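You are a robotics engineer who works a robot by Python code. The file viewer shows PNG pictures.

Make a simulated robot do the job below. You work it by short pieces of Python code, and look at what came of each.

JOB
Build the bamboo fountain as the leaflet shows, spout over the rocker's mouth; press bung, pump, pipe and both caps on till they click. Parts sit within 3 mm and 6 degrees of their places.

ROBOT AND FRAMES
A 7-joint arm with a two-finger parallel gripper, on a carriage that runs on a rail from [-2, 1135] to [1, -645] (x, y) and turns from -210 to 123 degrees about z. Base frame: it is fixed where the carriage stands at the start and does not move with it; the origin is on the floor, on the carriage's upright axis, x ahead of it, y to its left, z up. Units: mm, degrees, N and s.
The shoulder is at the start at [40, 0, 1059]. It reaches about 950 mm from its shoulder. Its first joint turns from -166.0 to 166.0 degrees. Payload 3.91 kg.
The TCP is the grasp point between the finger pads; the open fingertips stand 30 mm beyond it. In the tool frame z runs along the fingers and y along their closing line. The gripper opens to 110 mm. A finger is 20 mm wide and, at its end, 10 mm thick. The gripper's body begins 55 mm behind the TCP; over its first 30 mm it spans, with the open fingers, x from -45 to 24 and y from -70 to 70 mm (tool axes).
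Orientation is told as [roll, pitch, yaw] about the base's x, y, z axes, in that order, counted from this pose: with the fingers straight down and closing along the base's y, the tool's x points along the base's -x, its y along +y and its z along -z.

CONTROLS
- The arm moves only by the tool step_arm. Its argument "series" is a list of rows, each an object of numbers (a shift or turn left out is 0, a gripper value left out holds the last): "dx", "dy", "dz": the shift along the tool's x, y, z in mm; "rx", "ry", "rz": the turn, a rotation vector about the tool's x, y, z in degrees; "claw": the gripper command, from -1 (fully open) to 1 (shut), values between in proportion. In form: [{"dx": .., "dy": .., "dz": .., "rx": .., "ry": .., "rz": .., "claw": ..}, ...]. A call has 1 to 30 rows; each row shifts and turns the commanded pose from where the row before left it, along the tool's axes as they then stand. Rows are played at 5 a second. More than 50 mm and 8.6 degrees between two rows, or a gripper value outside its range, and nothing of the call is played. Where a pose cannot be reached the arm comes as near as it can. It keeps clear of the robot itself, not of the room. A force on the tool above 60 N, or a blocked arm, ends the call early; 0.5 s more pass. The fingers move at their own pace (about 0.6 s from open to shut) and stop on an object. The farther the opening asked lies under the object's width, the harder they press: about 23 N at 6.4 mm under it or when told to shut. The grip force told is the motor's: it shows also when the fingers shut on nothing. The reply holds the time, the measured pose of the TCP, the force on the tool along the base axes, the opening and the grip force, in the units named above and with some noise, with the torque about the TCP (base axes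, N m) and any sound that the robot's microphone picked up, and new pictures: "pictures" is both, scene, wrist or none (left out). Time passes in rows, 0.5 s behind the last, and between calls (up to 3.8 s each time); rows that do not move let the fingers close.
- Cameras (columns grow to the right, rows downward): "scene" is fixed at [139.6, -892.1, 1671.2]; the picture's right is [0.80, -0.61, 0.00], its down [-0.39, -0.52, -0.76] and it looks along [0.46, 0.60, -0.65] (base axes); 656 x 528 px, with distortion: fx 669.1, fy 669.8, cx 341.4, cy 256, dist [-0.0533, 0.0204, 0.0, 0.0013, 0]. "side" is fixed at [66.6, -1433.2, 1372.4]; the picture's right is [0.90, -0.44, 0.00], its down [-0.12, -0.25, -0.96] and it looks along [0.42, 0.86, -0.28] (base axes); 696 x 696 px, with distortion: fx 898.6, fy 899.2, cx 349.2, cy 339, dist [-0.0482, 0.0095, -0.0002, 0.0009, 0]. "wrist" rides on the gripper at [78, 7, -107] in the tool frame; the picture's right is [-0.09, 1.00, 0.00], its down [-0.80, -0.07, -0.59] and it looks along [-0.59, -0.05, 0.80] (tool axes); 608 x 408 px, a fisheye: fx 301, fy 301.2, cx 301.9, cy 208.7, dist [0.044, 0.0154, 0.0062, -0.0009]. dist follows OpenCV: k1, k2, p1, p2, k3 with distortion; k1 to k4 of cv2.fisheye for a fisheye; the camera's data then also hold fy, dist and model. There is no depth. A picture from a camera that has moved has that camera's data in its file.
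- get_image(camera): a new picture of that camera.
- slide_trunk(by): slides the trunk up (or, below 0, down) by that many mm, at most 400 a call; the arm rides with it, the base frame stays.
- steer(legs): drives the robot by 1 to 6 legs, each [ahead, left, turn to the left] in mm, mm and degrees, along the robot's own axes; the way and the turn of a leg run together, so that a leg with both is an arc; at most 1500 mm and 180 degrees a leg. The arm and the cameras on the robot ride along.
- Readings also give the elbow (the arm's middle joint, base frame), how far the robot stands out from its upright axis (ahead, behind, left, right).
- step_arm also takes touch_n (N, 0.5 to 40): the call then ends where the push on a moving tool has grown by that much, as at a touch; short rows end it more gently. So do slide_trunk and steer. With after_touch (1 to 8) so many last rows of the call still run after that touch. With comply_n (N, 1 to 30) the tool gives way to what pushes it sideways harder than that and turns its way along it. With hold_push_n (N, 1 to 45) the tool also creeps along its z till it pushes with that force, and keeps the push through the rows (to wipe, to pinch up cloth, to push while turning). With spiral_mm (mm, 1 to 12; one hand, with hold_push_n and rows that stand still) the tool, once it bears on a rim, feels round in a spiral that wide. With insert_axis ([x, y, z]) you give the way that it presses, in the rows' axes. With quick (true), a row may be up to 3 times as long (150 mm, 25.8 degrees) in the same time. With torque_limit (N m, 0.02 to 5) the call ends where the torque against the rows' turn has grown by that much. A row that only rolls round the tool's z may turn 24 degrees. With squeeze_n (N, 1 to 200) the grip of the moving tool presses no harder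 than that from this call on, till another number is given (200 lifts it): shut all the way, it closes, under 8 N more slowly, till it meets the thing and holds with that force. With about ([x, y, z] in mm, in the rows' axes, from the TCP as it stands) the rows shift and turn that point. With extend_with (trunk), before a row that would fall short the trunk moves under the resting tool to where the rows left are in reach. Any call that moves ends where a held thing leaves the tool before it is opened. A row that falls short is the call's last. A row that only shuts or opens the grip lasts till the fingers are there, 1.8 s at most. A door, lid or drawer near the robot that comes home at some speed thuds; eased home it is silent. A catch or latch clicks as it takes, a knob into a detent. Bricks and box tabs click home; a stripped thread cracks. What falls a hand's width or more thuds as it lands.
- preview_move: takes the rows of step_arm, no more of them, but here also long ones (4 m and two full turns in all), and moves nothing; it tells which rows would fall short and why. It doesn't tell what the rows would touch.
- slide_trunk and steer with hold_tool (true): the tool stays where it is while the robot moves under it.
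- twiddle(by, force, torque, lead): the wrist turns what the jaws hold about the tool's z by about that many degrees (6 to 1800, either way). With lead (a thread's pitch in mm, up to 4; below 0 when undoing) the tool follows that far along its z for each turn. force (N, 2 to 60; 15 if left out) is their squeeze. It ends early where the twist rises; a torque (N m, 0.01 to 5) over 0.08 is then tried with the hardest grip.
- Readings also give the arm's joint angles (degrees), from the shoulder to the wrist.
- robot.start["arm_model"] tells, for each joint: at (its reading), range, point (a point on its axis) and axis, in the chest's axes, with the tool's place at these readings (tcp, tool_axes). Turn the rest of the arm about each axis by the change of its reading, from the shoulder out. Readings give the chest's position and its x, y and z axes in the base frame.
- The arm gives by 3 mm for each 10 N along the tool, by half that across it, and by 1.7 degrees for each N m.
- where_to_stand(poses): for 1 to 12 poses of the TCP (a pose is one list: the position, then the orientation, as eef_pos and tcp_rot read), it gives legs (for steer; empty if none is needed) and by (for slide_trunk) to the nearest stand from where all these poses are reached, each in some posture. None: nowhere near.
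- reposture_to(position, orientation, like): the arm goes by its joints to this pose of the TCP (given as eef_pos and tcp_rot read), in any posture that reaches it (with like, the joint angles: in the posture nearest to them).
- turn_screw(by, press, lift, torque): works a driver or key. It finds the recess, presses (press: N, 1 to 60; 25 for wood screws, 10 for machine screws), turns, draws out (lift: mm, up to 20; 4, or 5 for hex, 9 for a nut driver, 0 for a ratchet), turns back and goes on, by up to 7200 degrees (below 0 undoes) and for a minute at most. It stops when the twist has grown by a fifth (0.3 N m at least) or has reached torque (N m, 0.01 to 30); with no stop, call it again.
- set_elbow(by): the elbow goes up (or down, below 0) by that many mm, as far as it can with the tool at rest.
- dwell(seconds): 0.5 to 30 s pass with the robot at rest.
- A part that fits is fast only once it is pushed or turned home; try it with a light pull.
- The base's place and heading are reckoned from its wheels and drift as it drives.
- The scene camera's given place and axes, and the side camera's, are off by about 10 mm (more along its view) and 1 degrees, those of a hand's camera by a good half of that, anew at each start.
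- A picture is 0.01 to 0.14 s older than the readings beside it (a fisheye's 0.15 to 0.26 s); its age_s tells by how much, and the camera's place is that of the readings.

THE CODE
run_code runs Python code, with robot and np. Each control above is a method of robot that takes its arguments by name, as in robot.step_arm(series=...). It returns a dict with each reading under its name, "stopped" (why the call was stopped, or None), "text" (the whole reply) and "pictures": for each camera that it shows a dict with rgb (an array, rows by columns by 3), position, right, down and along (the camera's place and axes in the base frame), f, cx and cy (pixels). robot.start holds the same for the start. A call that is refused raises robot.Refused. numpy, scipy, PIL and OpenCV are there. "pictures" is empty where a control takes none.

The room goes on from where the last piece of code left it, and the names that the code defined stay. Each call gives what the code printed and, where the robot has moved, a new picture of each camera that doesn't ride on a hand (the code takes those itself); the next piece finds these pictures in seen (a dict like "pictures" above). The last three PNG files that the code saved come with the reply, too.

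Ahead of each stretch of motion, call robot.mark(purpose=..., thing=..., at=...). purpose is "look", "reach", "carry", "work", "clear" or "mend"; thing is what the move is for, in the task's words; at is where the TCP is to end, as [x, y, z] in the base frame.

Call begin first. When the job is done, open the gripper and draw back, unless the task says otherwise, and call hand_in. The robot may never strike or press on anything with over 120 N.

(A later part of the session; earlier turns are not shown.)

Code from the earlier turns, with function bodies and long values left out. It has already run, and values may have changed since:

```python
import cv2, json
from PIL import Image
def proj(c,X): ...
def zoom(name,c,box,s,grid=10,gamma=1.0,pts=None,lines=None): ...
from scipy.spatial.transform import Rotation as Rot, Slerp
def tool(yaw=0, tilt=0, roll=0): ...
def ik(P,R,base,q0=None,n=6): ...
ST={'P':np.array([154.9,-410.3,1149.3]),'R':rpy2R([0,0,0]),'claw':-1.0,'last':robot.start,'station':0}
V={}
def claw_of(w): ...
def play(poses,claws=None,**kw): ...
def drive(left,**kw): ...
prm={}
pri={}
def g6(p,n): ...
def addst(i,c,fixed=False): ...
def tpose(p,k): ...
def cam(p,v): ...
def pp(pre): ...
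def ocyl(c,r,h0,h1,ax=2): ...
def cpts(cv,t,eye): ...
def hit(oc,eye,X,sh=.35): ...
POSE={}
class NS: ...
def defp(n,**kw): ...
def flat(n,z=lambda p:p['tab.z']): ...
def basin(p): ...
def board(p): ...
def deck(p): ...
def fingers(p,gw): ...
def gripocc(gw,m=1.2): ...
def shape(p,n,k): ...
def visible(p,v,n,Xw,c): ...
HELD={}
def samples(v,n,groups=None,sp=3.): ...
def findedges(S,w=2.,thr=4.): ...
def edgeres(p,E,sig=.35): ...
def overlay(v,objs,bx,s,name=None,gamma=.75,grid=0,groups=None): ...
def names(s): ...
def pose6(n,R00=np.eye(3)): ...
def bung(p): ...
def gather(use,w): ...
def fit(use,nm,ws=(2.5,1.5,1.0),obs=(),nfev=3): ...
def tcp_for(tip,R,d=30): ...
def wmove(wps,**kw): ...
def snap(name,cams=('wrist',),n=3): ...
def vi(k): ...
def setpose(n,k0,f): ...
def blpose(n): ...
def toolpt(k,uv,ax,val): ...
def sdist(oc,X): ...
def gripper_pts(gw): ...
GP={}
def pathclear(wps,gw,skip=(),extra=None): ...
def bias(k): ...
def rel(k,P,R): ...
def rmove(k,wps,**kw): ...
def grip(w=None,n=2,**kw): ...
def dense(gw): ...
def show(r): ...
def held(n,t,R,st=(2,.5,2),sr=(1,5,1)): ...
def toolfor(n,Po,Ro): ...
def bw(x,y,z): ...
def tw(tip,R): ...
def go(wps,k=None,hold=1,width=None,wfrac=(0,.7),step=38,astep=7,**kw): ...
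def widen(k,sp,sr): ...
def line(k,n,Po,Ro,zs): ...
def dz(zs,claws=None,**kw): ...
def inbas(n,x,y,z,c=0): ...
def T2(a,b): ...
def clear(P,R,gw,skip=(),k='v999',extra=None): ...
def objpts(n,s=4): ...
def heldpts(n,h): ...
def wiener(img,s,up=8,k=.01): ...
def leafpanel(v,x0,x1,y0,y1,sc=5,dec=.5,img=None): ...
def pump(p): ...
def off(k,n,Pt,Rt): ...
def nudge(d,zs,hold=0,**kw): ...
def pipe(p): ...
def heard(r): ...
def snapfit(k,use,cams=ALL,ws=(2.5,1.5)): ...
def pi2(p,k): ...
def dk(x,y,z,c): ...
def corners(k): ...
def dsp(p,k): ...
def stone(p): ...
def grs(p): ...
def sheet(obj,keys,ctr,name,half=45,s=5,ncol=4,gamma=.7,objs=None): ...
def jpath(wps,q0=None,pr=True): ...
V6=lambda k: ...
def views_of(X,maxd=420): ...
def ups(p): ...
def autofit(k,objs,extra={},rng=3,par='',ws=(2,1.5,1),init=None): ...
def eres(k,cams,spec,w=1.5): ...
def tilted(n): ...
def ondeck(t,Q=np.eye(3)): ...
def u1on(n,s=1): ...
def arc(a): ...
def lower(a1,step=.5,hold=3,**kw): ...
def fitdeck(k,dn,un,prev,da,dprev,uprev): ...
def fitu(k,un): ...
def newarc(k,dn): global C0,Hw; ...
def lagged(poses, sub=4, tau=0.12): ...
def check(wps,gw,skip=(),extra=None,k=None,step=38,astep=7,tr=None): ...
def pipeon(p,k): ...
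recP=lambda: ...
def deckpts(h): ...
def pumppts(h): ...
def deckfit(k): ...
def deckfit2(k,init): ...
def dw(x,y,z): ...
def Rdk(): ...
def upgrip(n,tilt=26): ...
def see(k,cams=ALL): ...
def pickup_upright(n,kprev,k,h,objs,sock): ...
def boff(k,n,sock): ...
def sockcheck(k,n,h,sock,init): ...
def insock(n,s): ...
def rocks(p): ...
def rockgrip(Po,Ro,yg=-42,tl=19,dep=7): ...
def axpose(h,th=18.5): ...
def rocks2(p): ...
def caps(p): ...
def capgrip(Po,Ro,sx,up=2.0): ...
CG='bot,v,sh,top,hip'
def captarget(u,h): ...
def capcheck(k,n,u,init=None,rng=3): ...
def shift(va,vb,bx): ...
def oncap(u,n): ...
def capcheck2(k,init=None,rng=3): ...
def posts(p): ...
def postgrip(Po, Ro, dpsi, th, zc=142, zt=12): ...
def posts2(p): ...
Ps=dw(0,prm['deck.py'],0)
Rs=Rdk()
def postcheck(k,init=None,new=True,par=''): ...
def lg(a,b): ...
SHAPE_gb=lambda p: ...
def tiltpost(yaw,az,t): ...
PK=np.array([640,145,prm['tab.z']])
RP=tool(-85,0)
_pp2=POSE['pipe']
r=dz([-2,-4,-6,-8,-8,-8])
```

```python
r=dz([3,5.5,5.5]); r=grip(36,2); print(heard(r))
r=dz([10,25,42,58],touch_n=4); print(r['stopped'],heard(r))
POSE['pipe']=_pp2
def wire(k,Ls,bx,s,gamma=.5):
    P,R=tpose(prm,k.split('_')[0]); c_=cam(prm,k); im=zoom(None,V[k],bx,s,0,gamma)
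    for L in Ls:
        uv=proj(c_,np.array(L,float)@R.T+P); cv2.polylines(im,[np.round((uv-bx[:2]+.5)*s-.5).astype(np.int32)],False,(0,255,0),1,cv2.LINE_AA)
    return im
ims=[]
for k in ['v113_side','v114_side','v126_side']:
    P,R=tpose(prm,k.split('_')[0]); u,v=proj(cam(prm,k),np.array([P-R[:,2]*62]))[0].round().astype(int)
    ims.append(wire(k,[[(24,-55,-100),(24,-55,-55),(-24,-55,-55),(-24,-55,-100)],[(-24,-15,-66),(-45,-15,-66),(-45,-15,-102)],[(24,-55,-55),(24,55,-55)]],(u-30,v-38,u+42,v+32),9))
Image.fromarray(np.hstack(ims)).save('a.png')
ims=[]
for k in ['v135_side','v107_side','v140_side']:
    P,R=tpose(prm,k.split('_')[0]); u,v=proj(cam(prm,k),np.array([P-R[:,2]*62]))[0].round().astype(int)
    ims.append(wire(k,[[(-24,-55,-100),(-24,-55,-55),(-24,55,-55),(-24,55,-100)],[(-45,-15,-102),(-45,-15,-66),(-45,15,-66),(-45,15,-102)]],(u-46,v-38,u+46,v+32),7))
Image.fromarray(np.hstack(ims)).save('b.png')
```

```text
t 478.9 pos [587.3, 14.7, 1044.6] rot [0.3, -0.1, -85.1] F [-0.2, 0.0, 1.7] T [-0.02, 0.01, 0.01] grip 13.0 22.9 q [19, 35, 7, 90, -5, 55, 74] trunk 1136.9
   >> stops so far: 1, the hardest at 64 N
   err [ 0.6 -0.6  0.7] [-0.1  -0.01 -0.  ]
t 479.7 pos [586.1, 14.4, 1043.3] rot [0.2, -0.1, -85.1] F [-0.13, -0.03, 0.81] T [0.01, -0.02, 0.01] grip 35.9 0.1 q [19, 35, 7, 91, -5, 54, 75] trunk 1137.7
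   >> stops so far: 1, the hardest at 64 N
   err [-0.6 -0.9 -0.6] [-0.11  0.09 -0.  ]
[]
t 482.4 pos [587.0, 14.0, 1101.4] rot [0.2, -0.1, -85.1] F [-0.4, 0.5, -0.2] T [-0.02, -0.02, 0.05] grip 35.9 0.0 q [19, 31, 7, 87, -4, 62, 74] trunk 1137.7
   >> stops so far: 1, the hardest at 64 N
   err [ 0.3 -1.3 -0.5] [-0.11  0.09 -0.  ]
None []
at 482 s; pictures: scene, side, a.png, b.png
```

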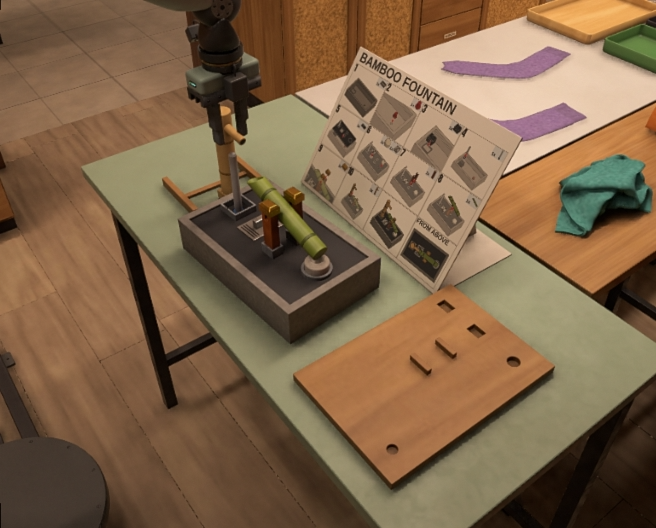

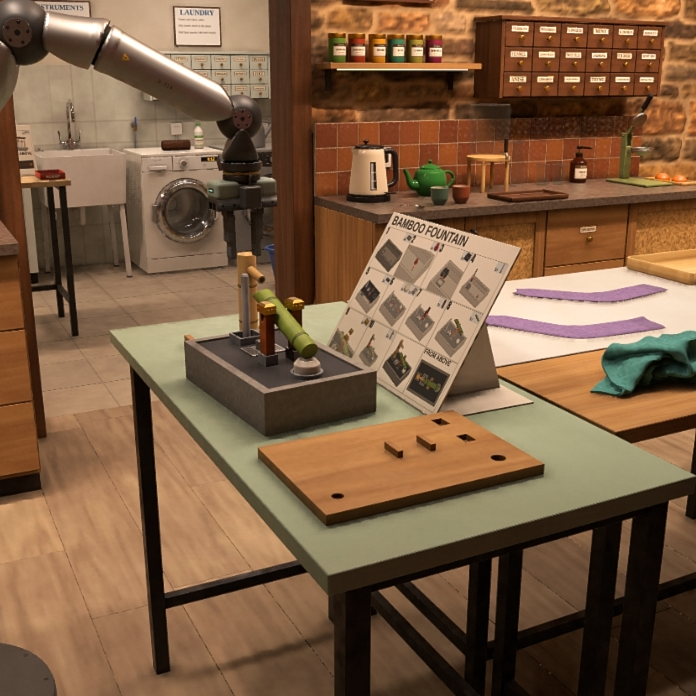

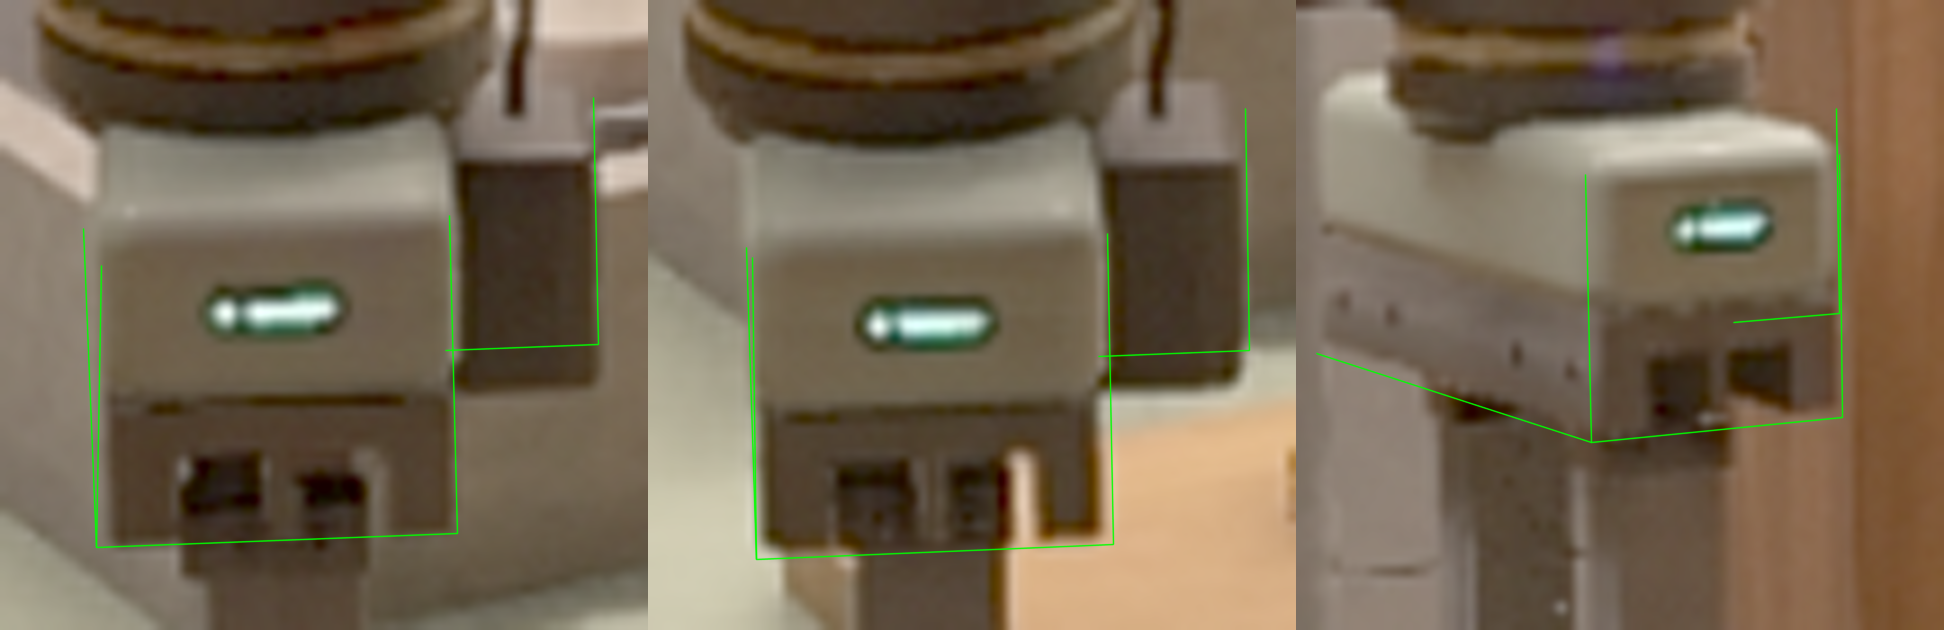

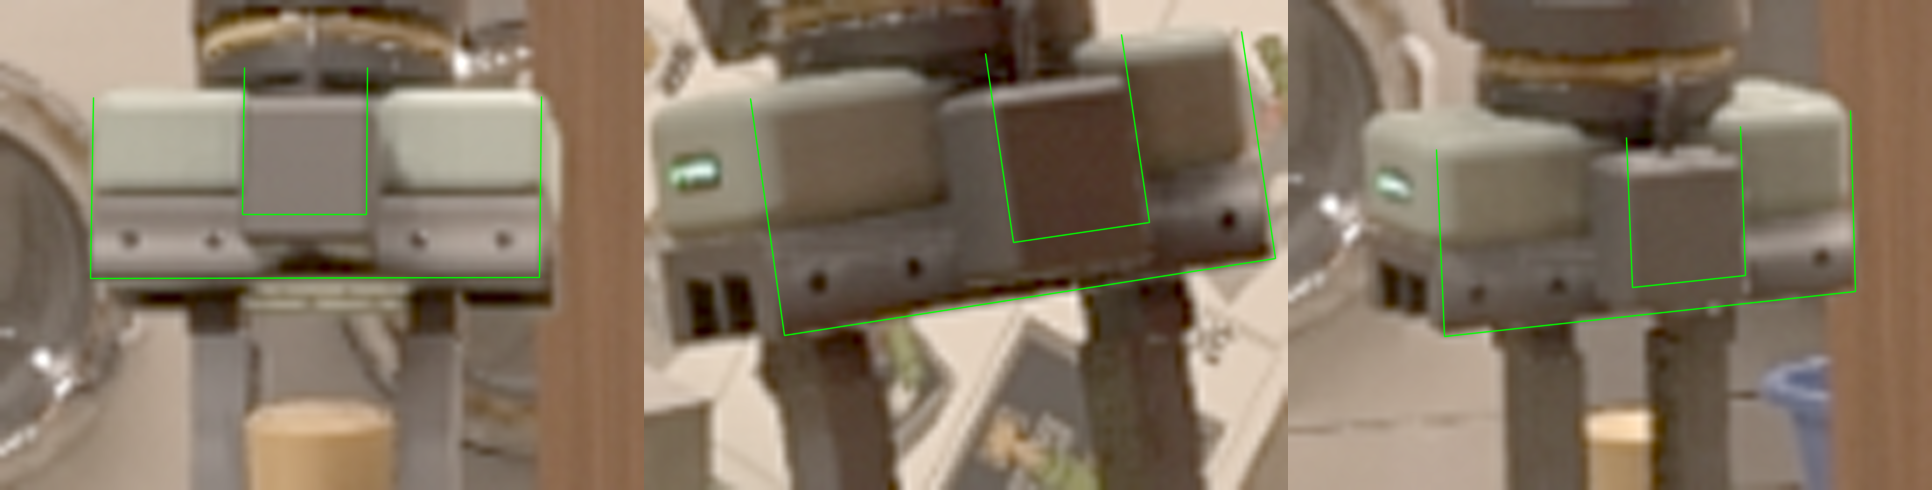

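```python
def gripper_pts(gw):
    pts=[]
    def surf(x0,x1,y0,y1,z0,z1,s=2.5):
        g=np.stack(np.meshgrid(*[np.linspace(a,b,max(2,int((b-a)/s)+1)) for a,b in((x0,x1),(y0,y1),(z0,z1))]),-1).reshape(-1,3)
        m=(np.isclose(g[:,0],x0)|np.isclose(g[:,0],x1)|np.isclose(g[:,1],y0)|np.isclose(g[:,1],y1)|np.isclose(g[:,2],z0)|np.isclose(g[:,2],z1)); pts.append(g[m])
    h=gw/2+.7
    for s in(-1,1):
        surf(-10,10,*sorted([s*h,s*(h+10)]),1,30); surf(-12,12,*sorted([s*h,s*(h+14.5)]),-55,1); surf(-14,14,*sorted([s*h,s*(h+14.5)]),-56,-47)
    surf(-24,24,-56,56,-100,-55,3.5); surf(-45,-24,-15,15,-98,-60.5,3); surf(-35,35,-35,35,-130,-100,7); surf(55,100,-15,30,-135,-86,6); surf(24,70,-8,20,-135,-108,7); surf(-45,45,-45,45,-260,-130,12)
    return np.concatenate(pts)
GP.clear()
def deckgrip(Pd,Rd,yt,zt,ph):
    Rt=Rd@tool(-90,-ph); tip=Pd+Rd@np.array([0,prm['deck.uy']+yt,zt]); return tip-Rt[:,2]*30,Rt
Pdk,Rdk_=POSE['deck'](prm,'v999')
for yt,zt,ph in [(0,6.5,28),(0,7.5,27),(0,8.5,26.5),(-1,7,26.5),(-1,8,26),(1,8.5,27.5),(-2,7,25.5)]:
    w=deckgrip(Pdk,Rdk_,yt,zt,ph); X=(gripper_pts(75)@w[1].T+w[0]); body=gripper_pts(75); body=body[body[:,2]<-54.9]; body=body[np.abs(body[:,1])<37]
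    print(yt,zt,ph,clear(*w,75,skip=('rec',),extra=body),clear(*w,88,skip=('rec',)))
w=deckgrip(Pdk,Rdk_,-.5,7.5,26.5)
for yb in (-40,-80):
    Bb=np.array([0,yb,1137.]); q=[20,30,7,87,-4,62,74]
    for d in ([0,0,0],[0,0,140],[30,-125,140],[30,-125,16]): print(yb,d,ik(w[0]+d,w[1],Bb,q,n=1))
    print('post',ik(*toolfor('hp',Ps+[0,0,138],Rs),Bb,[2,30,-8,70,-16,86,109],n=1),ik(*toolfor('hp',PK,Rs),Bb,[2,30,-8,70,-16,86,109],n=1))
    print('pump',ik(np.array([576,13,927.]),tool(5,40),Bb,[0,30,0,110,0,10,0],n=1))
```

```text
0 6.5 28 {'stone': 38.4, 'u1': 7.6, 'u2': 7.0, 'rock': 0.6, 'cap1': 4.8, 'cap2': 4.1} {'bas': 27.0, 'deck': 1.8, 'stone': 38.4, 'gr': 39.7, 'u1': 7.6, 'u2': 7.0, 'rock': 0.6, 'cap1': 4.8, 'cap2': 4.1}
0 7.5 27 {'u1': 6.1, 'u2': 5.5, 'rock': 2.2, 'cap1': 3.3, 'cap2': 2.6} {'bas': 27.6, 'deck': 3.0, 'gr': 39.8, 'u1': 6.1, 'u2': 5.5, 'rock': 2.2, 'cap1': 3.3, 'cap2': 2.6}
0 8.5 26.5 {'u1': 5.4, 'u2': 4.7, 'rock': 3.4, 'cap1': 2.5, 'cap2': 1.9} {'bas': 28.2, 'deck': 4.0, 'u1': 5.4, 'u2': 4.7, 'rock': 3.4, 'cap1': 2.5, 'cap2': 1.9}
-1 7 26.5 {'u1': 6.4, 'u2': 5.7, 'rock': 2.3, 'cap1': 3.5, 'cap2': 2.9} {'bas': 27.4, 'deck': 2.5, 'u1': 6.4, 'u2': 5.7, 'rock': 2.3, 'cap1': 3.5, 'cap2': 2.9}
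-1 8 26 {'u1': 5.6, 'u2': 5.0, 'rock': 3.6, 'cap1': 2.8, 'cap2': 2.1} {'bas': 27.9, 'deck': 3.6, 'u1': 5.6, 'u2': 5.0, 'rock': 3.6, 'cap1': 2.8, 'cap2': 2.1}
1 8.5 27.5 {'u1': 5.9, 'u2': 5.2, 'rock': 2.5, 'cap1': 3.0, 'cap2': 2.4} {'bas': 28.1, 'deck': 3.9, 'gr': 39.2, 'u1': 5.9, 'u2': 5.2, 'rock': 2.5, 'cap1': 3.0, 'cap2': 2.4}
-2 7 25.5 {'u1': 5.9, 'u2': 5.2, 'rock': 3.2, 'cap1': 3.0, 'cap2': 2.4} {'bas': 27.5, 'deck': 2.7, 'u1': 5.9, 'u2': 5.2, 'rock': 3.2, 'cap1': 3.0, 'cap2': 2.4}
-40 [0, 0, 0] (np.float64(0.0), array([27., 50., 14., 85., 16., 58., 58.]))
-40 [0, 0, 140] (np.float64(0.0), array([29., 39., 17., 80., 15., 72., 64.]))
-40 [30, -125, 140] (np.float64(0.0), array([35., 52., 16., 56., 11., 86., 60.]))
-40 [30, -125, 16] (np.float64(0.0), array([32., 59., 10., 61., 14., 74., 53.]))
post (np.float64(0.0), array([-14.,  32.,  -4.,  67., -14.,  94., 128.])) (np.float64(0.0), array([-24.,  56.,  -4.,  56., -11.,  84., 141.]))
pump (np.float64(0.0), array([ -6.,  37.,   0., 125.,   2., -22.,  -1.]))
-80 [0, 0, 0] (np.float64(0.0), array([28., 50., 20., 87., 12., 54., 64.]))
-80 [0, 0, 140] (np.float64(0.0), array([26., 38., 18., 83., 15., 69., 67.]))
-80 [30, -125, 140] (np.float64(0.0), array([33., 49., 16., 63., 12., 82., 62.]))
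-80 [30, -125, 16] (np.float64(0.0), array([33., 57., 17., 67., 10., 69., 58.]))
post (np.float64(0.0), array([-18.,  34.,  -4.,  64., -14.,  96., 132.])) (np.float64(0.0), array([-26.,  60.,  -4.,  49., -10.,  88., 143.]))
pump (np.float64(0.0), array([-14.,  38.,  -3., 124.,   8., -22.,  -2.]))
at 482 s; pictures: none, as the robot has not moved
```

```python
DG=(-.5,7.5,27)
Pg,Rg=deckgrip(Pdk,Rdk_,*DG)
robot.mark(purpose='mend',thing='deck',at=Pg.round().tolist())
r=drive(-200); addst(4,[0,-40,0]); B=np.array([0,-42,r['chest position'][2]]); print(r['stopped'])
see('v145')
fit({'v145_wrist':'deck bas rock:tube,ring,tail cap1:'+CG+' cap2:'+CG,'v145_scene':'fin','v145_side':'fin'},'st4.x st4.y',ws=(6,4,2,1.5)); pp('st4')
overlay('v145_wrist',['rock','deck','cap1','cap2','bas'],(100,0,500,270),3,'a.png');
wps=[(Pg-Rg[:,2]*95,Rg),(Pg-Rg[:,2]*30,Rg)]
c=check(wps,92,skip=('rec',),tr='cap2'); print(c); c=check(wps,36,skip=('rec',),tr='cap2'); print(c)
```

```text
t 484.2 pos [587.0, -185.7, 1100.6] rot [0.3, -0.1, -85.2] F [-0.8, -0.2, 0.4] T [0.02, -0.02, 0.0] grip 35.9 0.0 q [19, 31, 7, 87, -4, 62, 74] trunk 1137.3
   >> stops so far: 1, the hardest at 64 N
[3.8, -43.8, -0.2] [0.4, -45.3, 1137.3] [[1.0, -0.0044, -0.0001], [0.0044, 1.0, 0.0001], [0.0001, -0.0001, 1.0]]
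None
w 6 n 552 mad 1.15
w 4 n 555 mad 0.89
w 2 n 548 mad 0.72
w 1.5 n 536 mad 0.7
st4 x=0.63(0.03) y=0.36(0.03) c=0.00 z=0.00
cap2 [40, 40, 40, 40, 40, 40, 40, 40, 40, 40, 40, 40, 40, 35, 31, 27, 24, 21, 19, 18, 18, 18, 16, 16, 16, 16, 16, 16, 16, 16]
{'cap1': 16.8, 'cap2': 16.2, 'u1': 13.4, 'u2': 13.0, 'rock': 23.4, 'deck': 16.4, 'bas': 37.8}
cap2 [40, 40, 40, 40, 40, 40, 40, 40, 40, 40, 40, 40, 37, 32, 28, 24, 21, 18, 15, 15, 14, 14, 12, 12, 12, 12, 12, 12, 12, 12]
{'cap1': 12.6, 'cap2': 12.2, 'u1': -6.3, 'u2': -6.5, 'rock': 3.0, 'deck': 13.7}
at 484 s; pictures: scene, side, a.png
```

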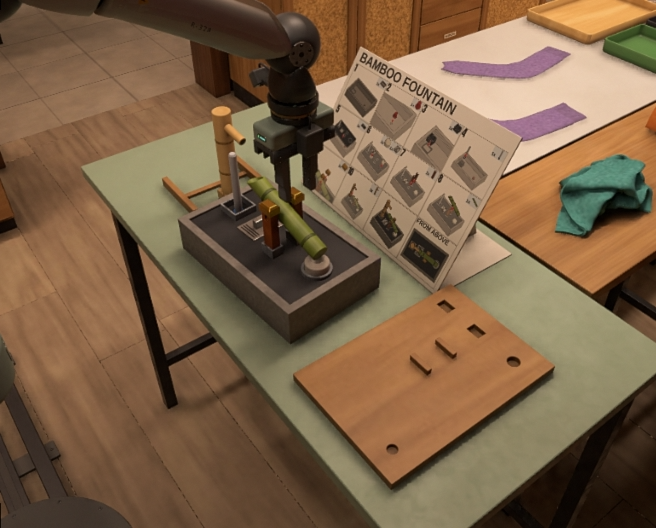

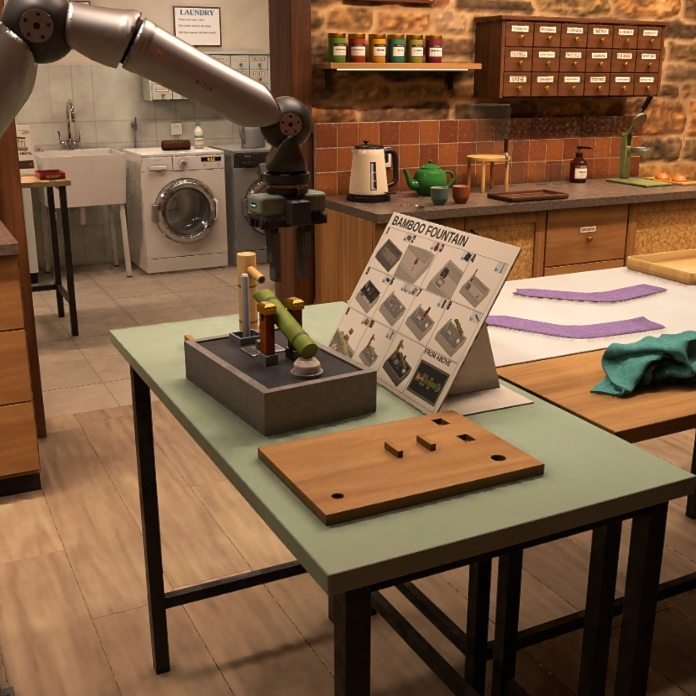

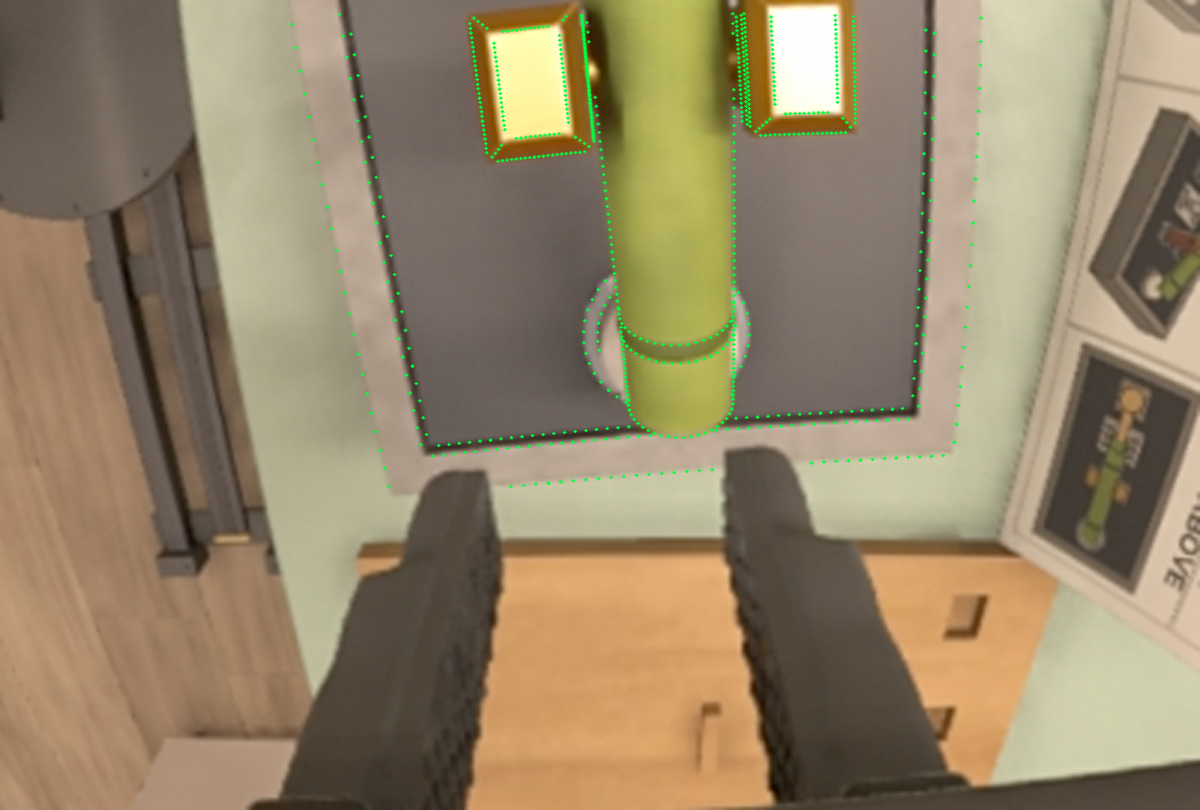

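```python
wps=[(Pg-Rg[:,2]*95,Rg),(Pg-Rg[:,2]*22,Rg)]
c=check(wps,92,skip=('rec',),step=28); print(c); assert min(c.values())>8
r=go(wps,hold=4,width=92,wfrac=(0,.3),step=28)
DO='deck bas rock:tube,ring,tail,mo gr:ft,ht cap1:'+CG+' cap2:'+CG
def dcheck(k,init=None,rng=3):
    see(k); widen(k,2,.2)
    autofit(k,DO,extra={k+'_scene':'fin',k+'_side':'fin'},init=init,rng=rng)
    P,R=tpose(prm,k); print('tool off',Rdk_.T@(P-Pg),np.degrees(Rot.from_matrix(R@Rg.T).as_rotvec()),clear(P,R,round(ST['last']['grip_width']),skip=('rec',)))
dcheck('v146')
overlay('v146_wrist',['rock','deck','cap1','cap2','bas','gr'],(60,0,560,280),2.6,'a.png');
sheet('fin',['v146_scene','v146_side'],dw(0,-40,70),'b.png',half=60,s=6,ncol=2,objs=['fin','cap2'])
```

```text
{'cap1': 16.8, 'cap2': 16.2, 'u1': 13.3, 'u2': 12.7, 'rock': 23.3, 'deck': 10.7, 'bas': 33.5}
t 486.9 pos [601.0, -146.2, 971.5] rot [-0.2, 27.1, -84.8] F [0.01, 0.2, -0.03] T [-0.04, 0.02, -0.02] grip 91.4 0.0 q [29, 49, 16, 84, 15, 60, 59] trunk 1137.3
   >> stops so far: 1, the hardest at 64 N
   err [-0.3 -1.9  1.2] [0.08 0.19 0.09]
[(-304, [-0.0, 0.2, 0.2]), (-233, [0.1, -2.6, 0.3]), (-119, [1.9, 0.3, -0.3]), (-74, [-2.1, -2.1, 0.6]), (-62, [2.2, -2.4, -0.2])]
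w 2 n 635 mad 0.79
w 1.5 n 548 mad 0.46
w 1 n 491 mad 0.45
v146 x=0.13(0.02) y=0.25(0.03) z=0.93(0.04) a=-0.11(0.04) b=0.16(0.02) c=-0.09(0.02)
tool off [ -0.34 -11.44  21.47] [-0.03  0.39 -0.05] {'bas': 35.0, 'deck': 11.2, 'u1': 12.4, 'u2': 13.1, 'rock': 23.3, 'cap1': 16.8, 'cap2': 16.2}
at 487 s; pictures: scene, side, a.png, b.png
```

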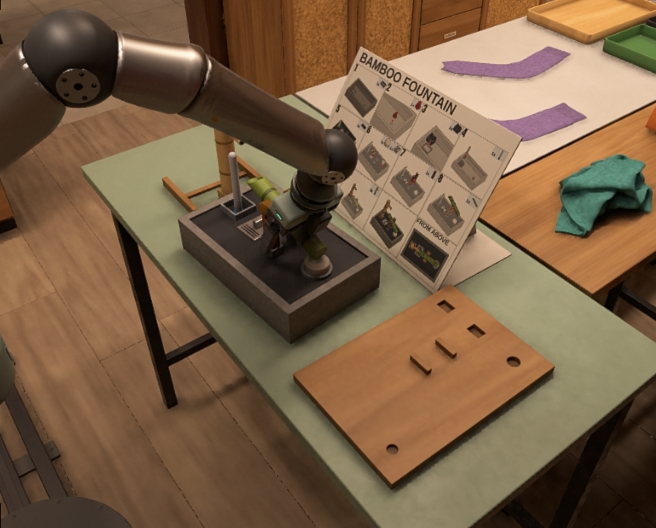

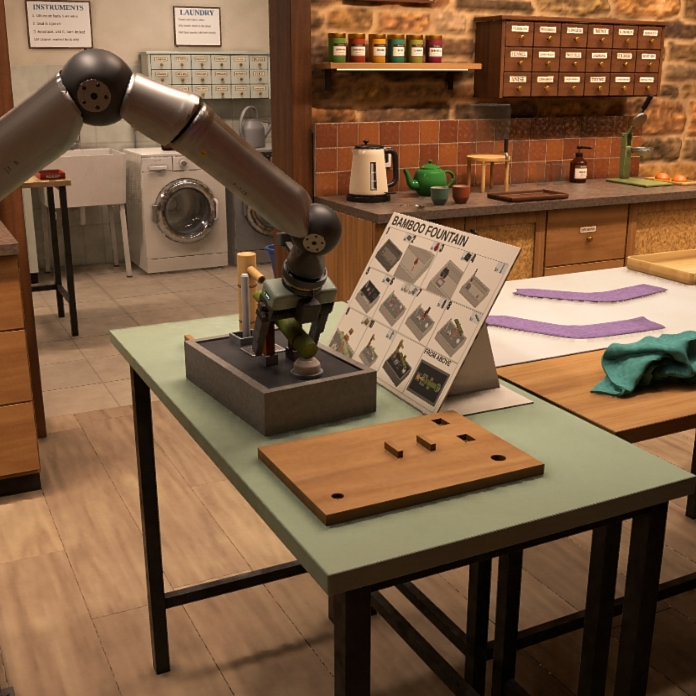

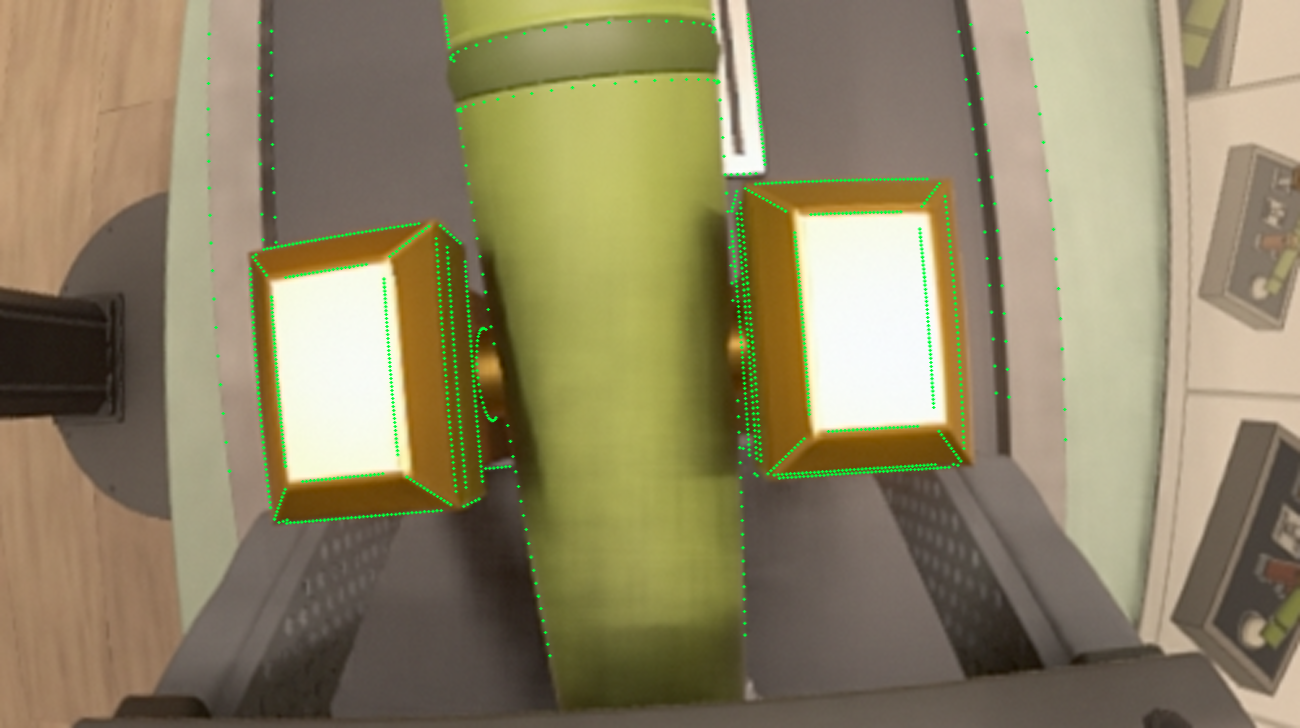

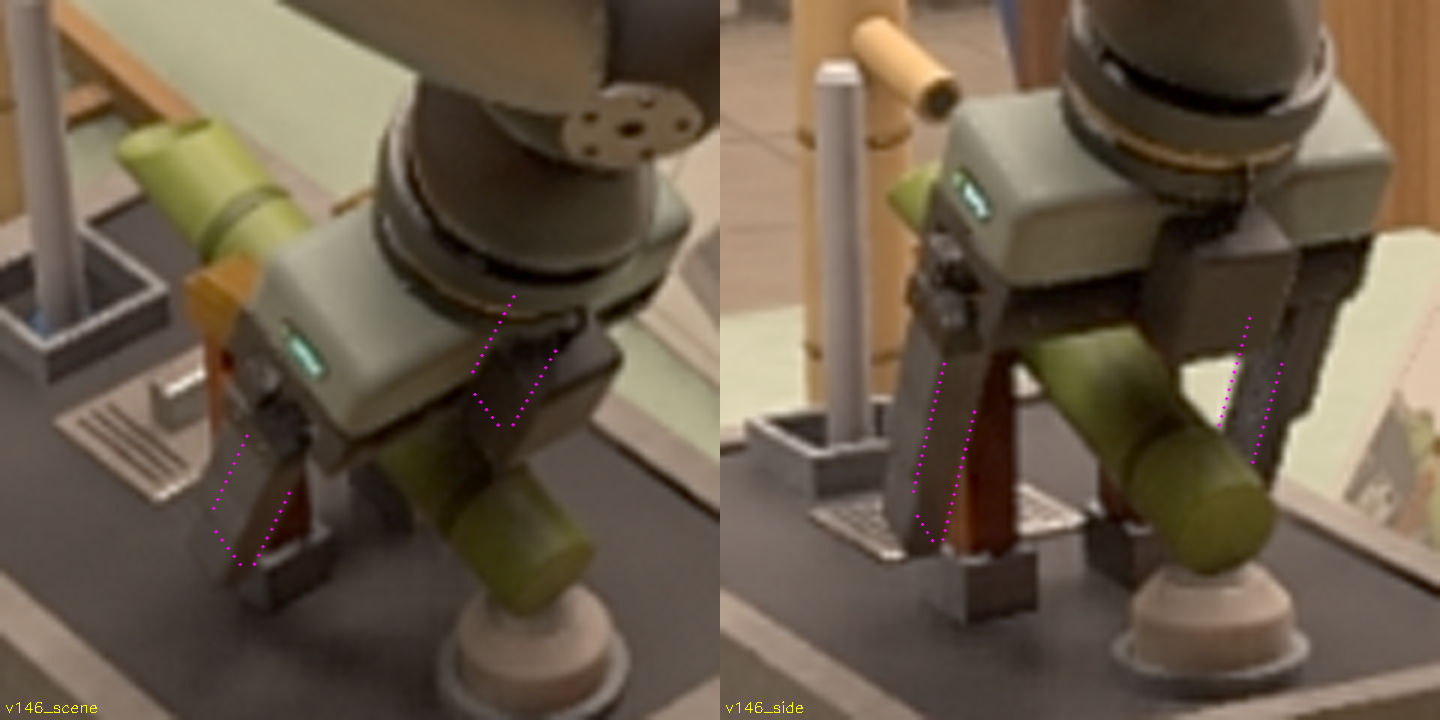

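```python
poses=[rel('v146',Pg-Rg[:,2]*d,Rg) for d in (16,10,5,2,0,0,0,0)]
r=play(poses,[None,claw_of(84)]+[claw_of(84)]*6,touch_n=2.5); print(r['stopped'],heard(r))
dcheck('v147',init='v146')
overlay('v147_wrist',['rock','deck','cap1','cap2','bas','gr'],(60,0,560,280),2.6,'a.png');
sheet('fin',['v147_scene','v147_side'],dw(0,-40,60),'b.png',half=60,s=6,ncol=2,objs=['fin','cap2'])
```

```text
t 488.8 pos [600.5, -133.1, 949.5] rot [0.4, 27.0, -84.7] F [0.13, -0.06, 0.15] T [0.01, 0.02, 0.01] grip 84.4 0.0 q [28, 50, 16, 85, 15, 57, 58] trunk 1137.3
   >> stops so far: 1, the hardest at 64 N
   err [-0.1 -0.2  0.7] [-0.    0.03 -0.13]
None []
[(-298, [0.1, -1.3, 0.3]), (-268, [-0.2, 2.5, 0.3]), (-220, [-1.6, 2.5, 0.8]), (-111, [2.6, 0.4, 1.6]), (-73, [2.1, -1.7, 0.9])]
w 2 n 467 mad 0.53
w 1.5 n 442 mad 0.49
w 1 n 409 mad 0.43
v147 x=-0.08(0.02) y=-1.32(0.06) z=0.23(0.03) a=-0.18(0.05) b=0.33(0.02) c=-0.26(0.02)
tool off [ 0.12 -0.15 -0.76] [-0.11  0.03 -0.28] {'bas': 28.9, 'deck': 2.2, 'gr': 39.5, 'u1': 6.8, 'u2': 5.9, 'rock': 1.7, 'cap1': 3.9, 'cap2': 3.1}
at 489 s; pictures: scene, side, a.png, b.png
```

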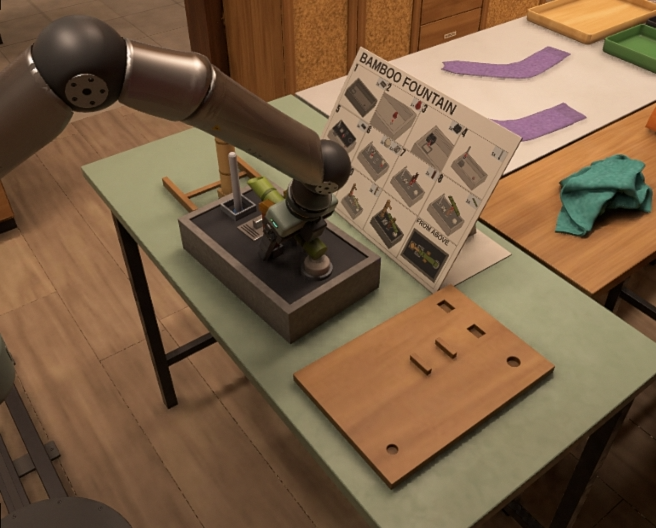

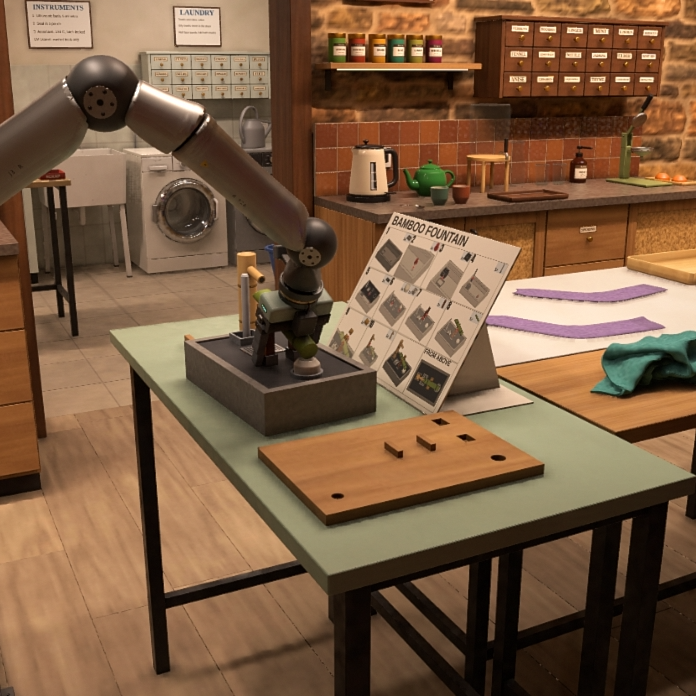

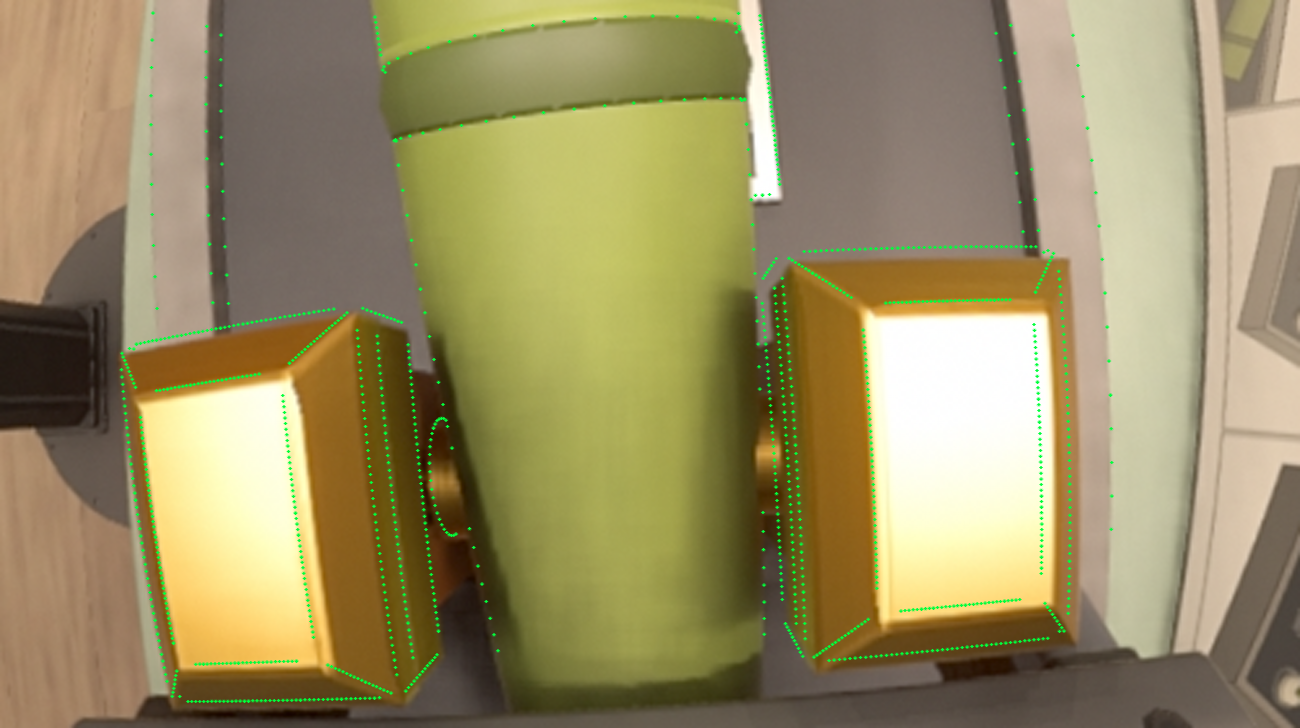

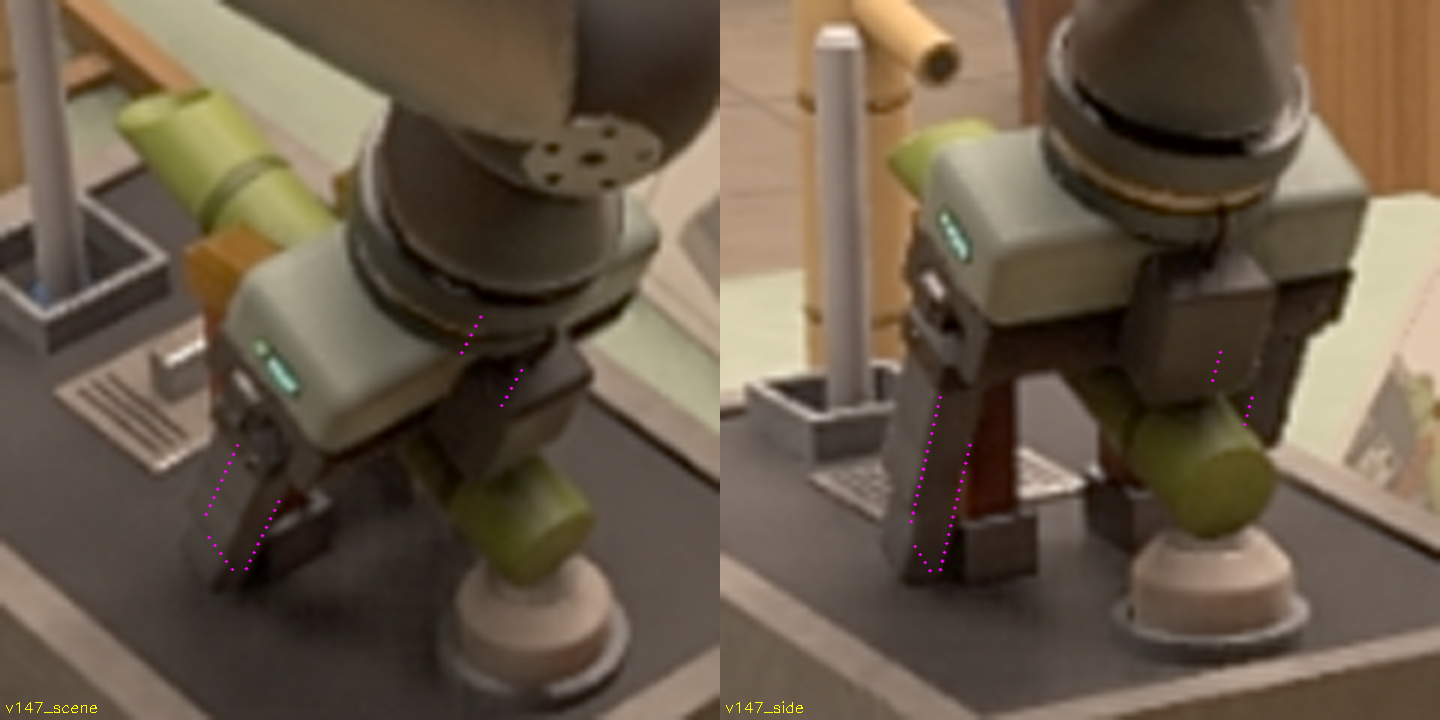

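```python
Pr,Rr_=POSE['rock'](prm,'v147'); _tr=Rdk_.T@(Pr-Pdk); _Qr=Rdk_.T@Rr_
defp('rk2',x=(0,.8),y=(0,.8),z=(0,.3),a=(0,.4),b=(0,.3),c=(0,.5))
def rockondeck(p,k):
    P,R=POSE['deck'](p,k); t,Q=g6(p,'rk2'); return P+R@(_tr+t),R@Q@_Qr
setpose('rock',148,rockondeck)
r=grip(None,3); print(heard(r))
see('v148'); widen('v148',2,.2)
autofit('v148',DO,extra={'v148_scene':'fin','v148_side':'fin'},init='v147',rng=0)
P,R=tpose(prm,'v148'); print(Rdk_.T@(P-Pg))
r=dz([2,5,8,11,13,13,13,13]); print(heard(r))
see('v149'); widen('v149',1.5,.3)
for c_ in 'xyzabc': prm['v149.'+c_]=prm['v148.'+c_]
setpose('deck',149,held('hd3',R.T@(Pdk-P),R.T@Rdk_,st=(.7,.5,.7),sr=(.4,1.5,.4))); HELD['v149']='deck'
print([ (n,(POSE[n](prm,'v149')[0]-POSE[n](prm,'v148')[0]).round(1)) for n in('deck','stone','gr','u1','cap1','rock')])
DS='deck stone gr:ft,ht rock:tube,ring,tail,mo cap2:'+CG+' u2:v'
fit({'v149_wrist':'deck bas rock:tube,ring gr:ft','v149_scene':DS+' fin','v149_side':DS+' fin'},V6('v149')+' hd3',ws=(3,2,1.5,1)); pp('v149 hd3')
off('v149','deck',Pdk,Rdk_)
overlay('v149_wrist',['rock','deck','cap1','cap2','bas','gr'],(60,0,560,280),2.6,'a.png');
sheet('fin',['v149_scene','v149_side'],dw(0,0,20),'b.png',half=105,s=4,ncol=2,objs=['deck','bas','rock','stone'])
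```

```text
t 489.8 pos [600.5, -133.2, 949.5] rot [0.4, 27.0, -84.7] F [-0.12, -0.12, -0.14] T [0.01, -0.03, 0.04] grip 74.6 23.4 q [28, 50, 16, 85, 15, 57, 58] trunk 1137.3
   >> stops so far: 1, the hardest at 64 N
   err [-0.1 -0.3  0.7] [-0.    0.03 -0.13]
[]
[(-332, [-0.2, -1.3, 0.4])]
w 2 n 510 mad 0.61
w 1.5 n 458 mad 0.52
w 1 n 405 mad 0.41
v148 x=-0.16(0.02) y=-1.34(0.06) z=0.40(0.03) a=-0.20(0.05) b=0.30(0.02) c=-0.27(0.02)
[ 0.01 -0.27 -0.59]
t 491.5 pos [601.2, -133.2, 959.3] rot [0.2, 26.8, -84.6] F [-0.91, 0.1, -8.22] T [-0.17, -0.01, -0.03] grip 74.6 23.0 q [28, 49, 16, 85, 15, 58, 59] trunk 1137.3
   >> stops so far: 1, the hardest at 64 N
   err [ 0.6 -0.3 -2.5] [-0.22  0.19  0.06]
[]
[('deck', array([ 0.5, -0.3,  9. ])), ('stone', array([ 0.6, -0.3,  9.5])), ('gr', array([ 0.4, -0.3,  8.9])), ('u1', array([0.7, 0.1, 9.1])), ('cap1', array([0.7, 0.1, 9.1])), ('rock', array([0.7, 0. , 9.1]))]
w 3 n 591 mad 0.5
w 2 n 590 mad 0.43
w 1.5 n 585 mad 0.41
w 1 n 567 mad 0.39
v149 x=0.25(0.12) y=-0.61(0.21) z=1.28(0.14) a=-0.09(0.09) b=0.10(0.06) c=-0.15(0.07)
hd3 x=19.81(0.13) y=-0.31(0.04) z=47.05(0.12) a=-0.08(0.02) b=-0.19(0.09) c=0.30(0.05)
v149 offset [ 0.84 -0.21 10.61] rot [-0.33 -0.   -0.1 ] bias [ 0.84 -1.18 -1.64]
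Traceback (most recent call last):
  File "code18", line 17, in g
    return None if f is None else f(p,k)
                                  ~^^^^^
  File "code31", line 7, in f
    P,Rt=tpose(p,k); t,Q=inh(p); return P+Rt@t,Rt@Q
         ~~~~~^^^^^
  File "code12", line 36, in tpose
    P,R,s=nom(k); t,Q=g6(p,k); return st2w(p,s,P+t,Q@R)
          ~~~^^^
  File "code12", line 26, in nom
    w=V[k+'_wrist']; R1=Rot.from_matrix(camR(w)@HE_R.T).as_matrix(); p2,R2=w['meas']
      ~^^^^^^^^^^^^
KeyError: 'v999_wrist'
at 492 s; pictures: scene, side, a.png
```

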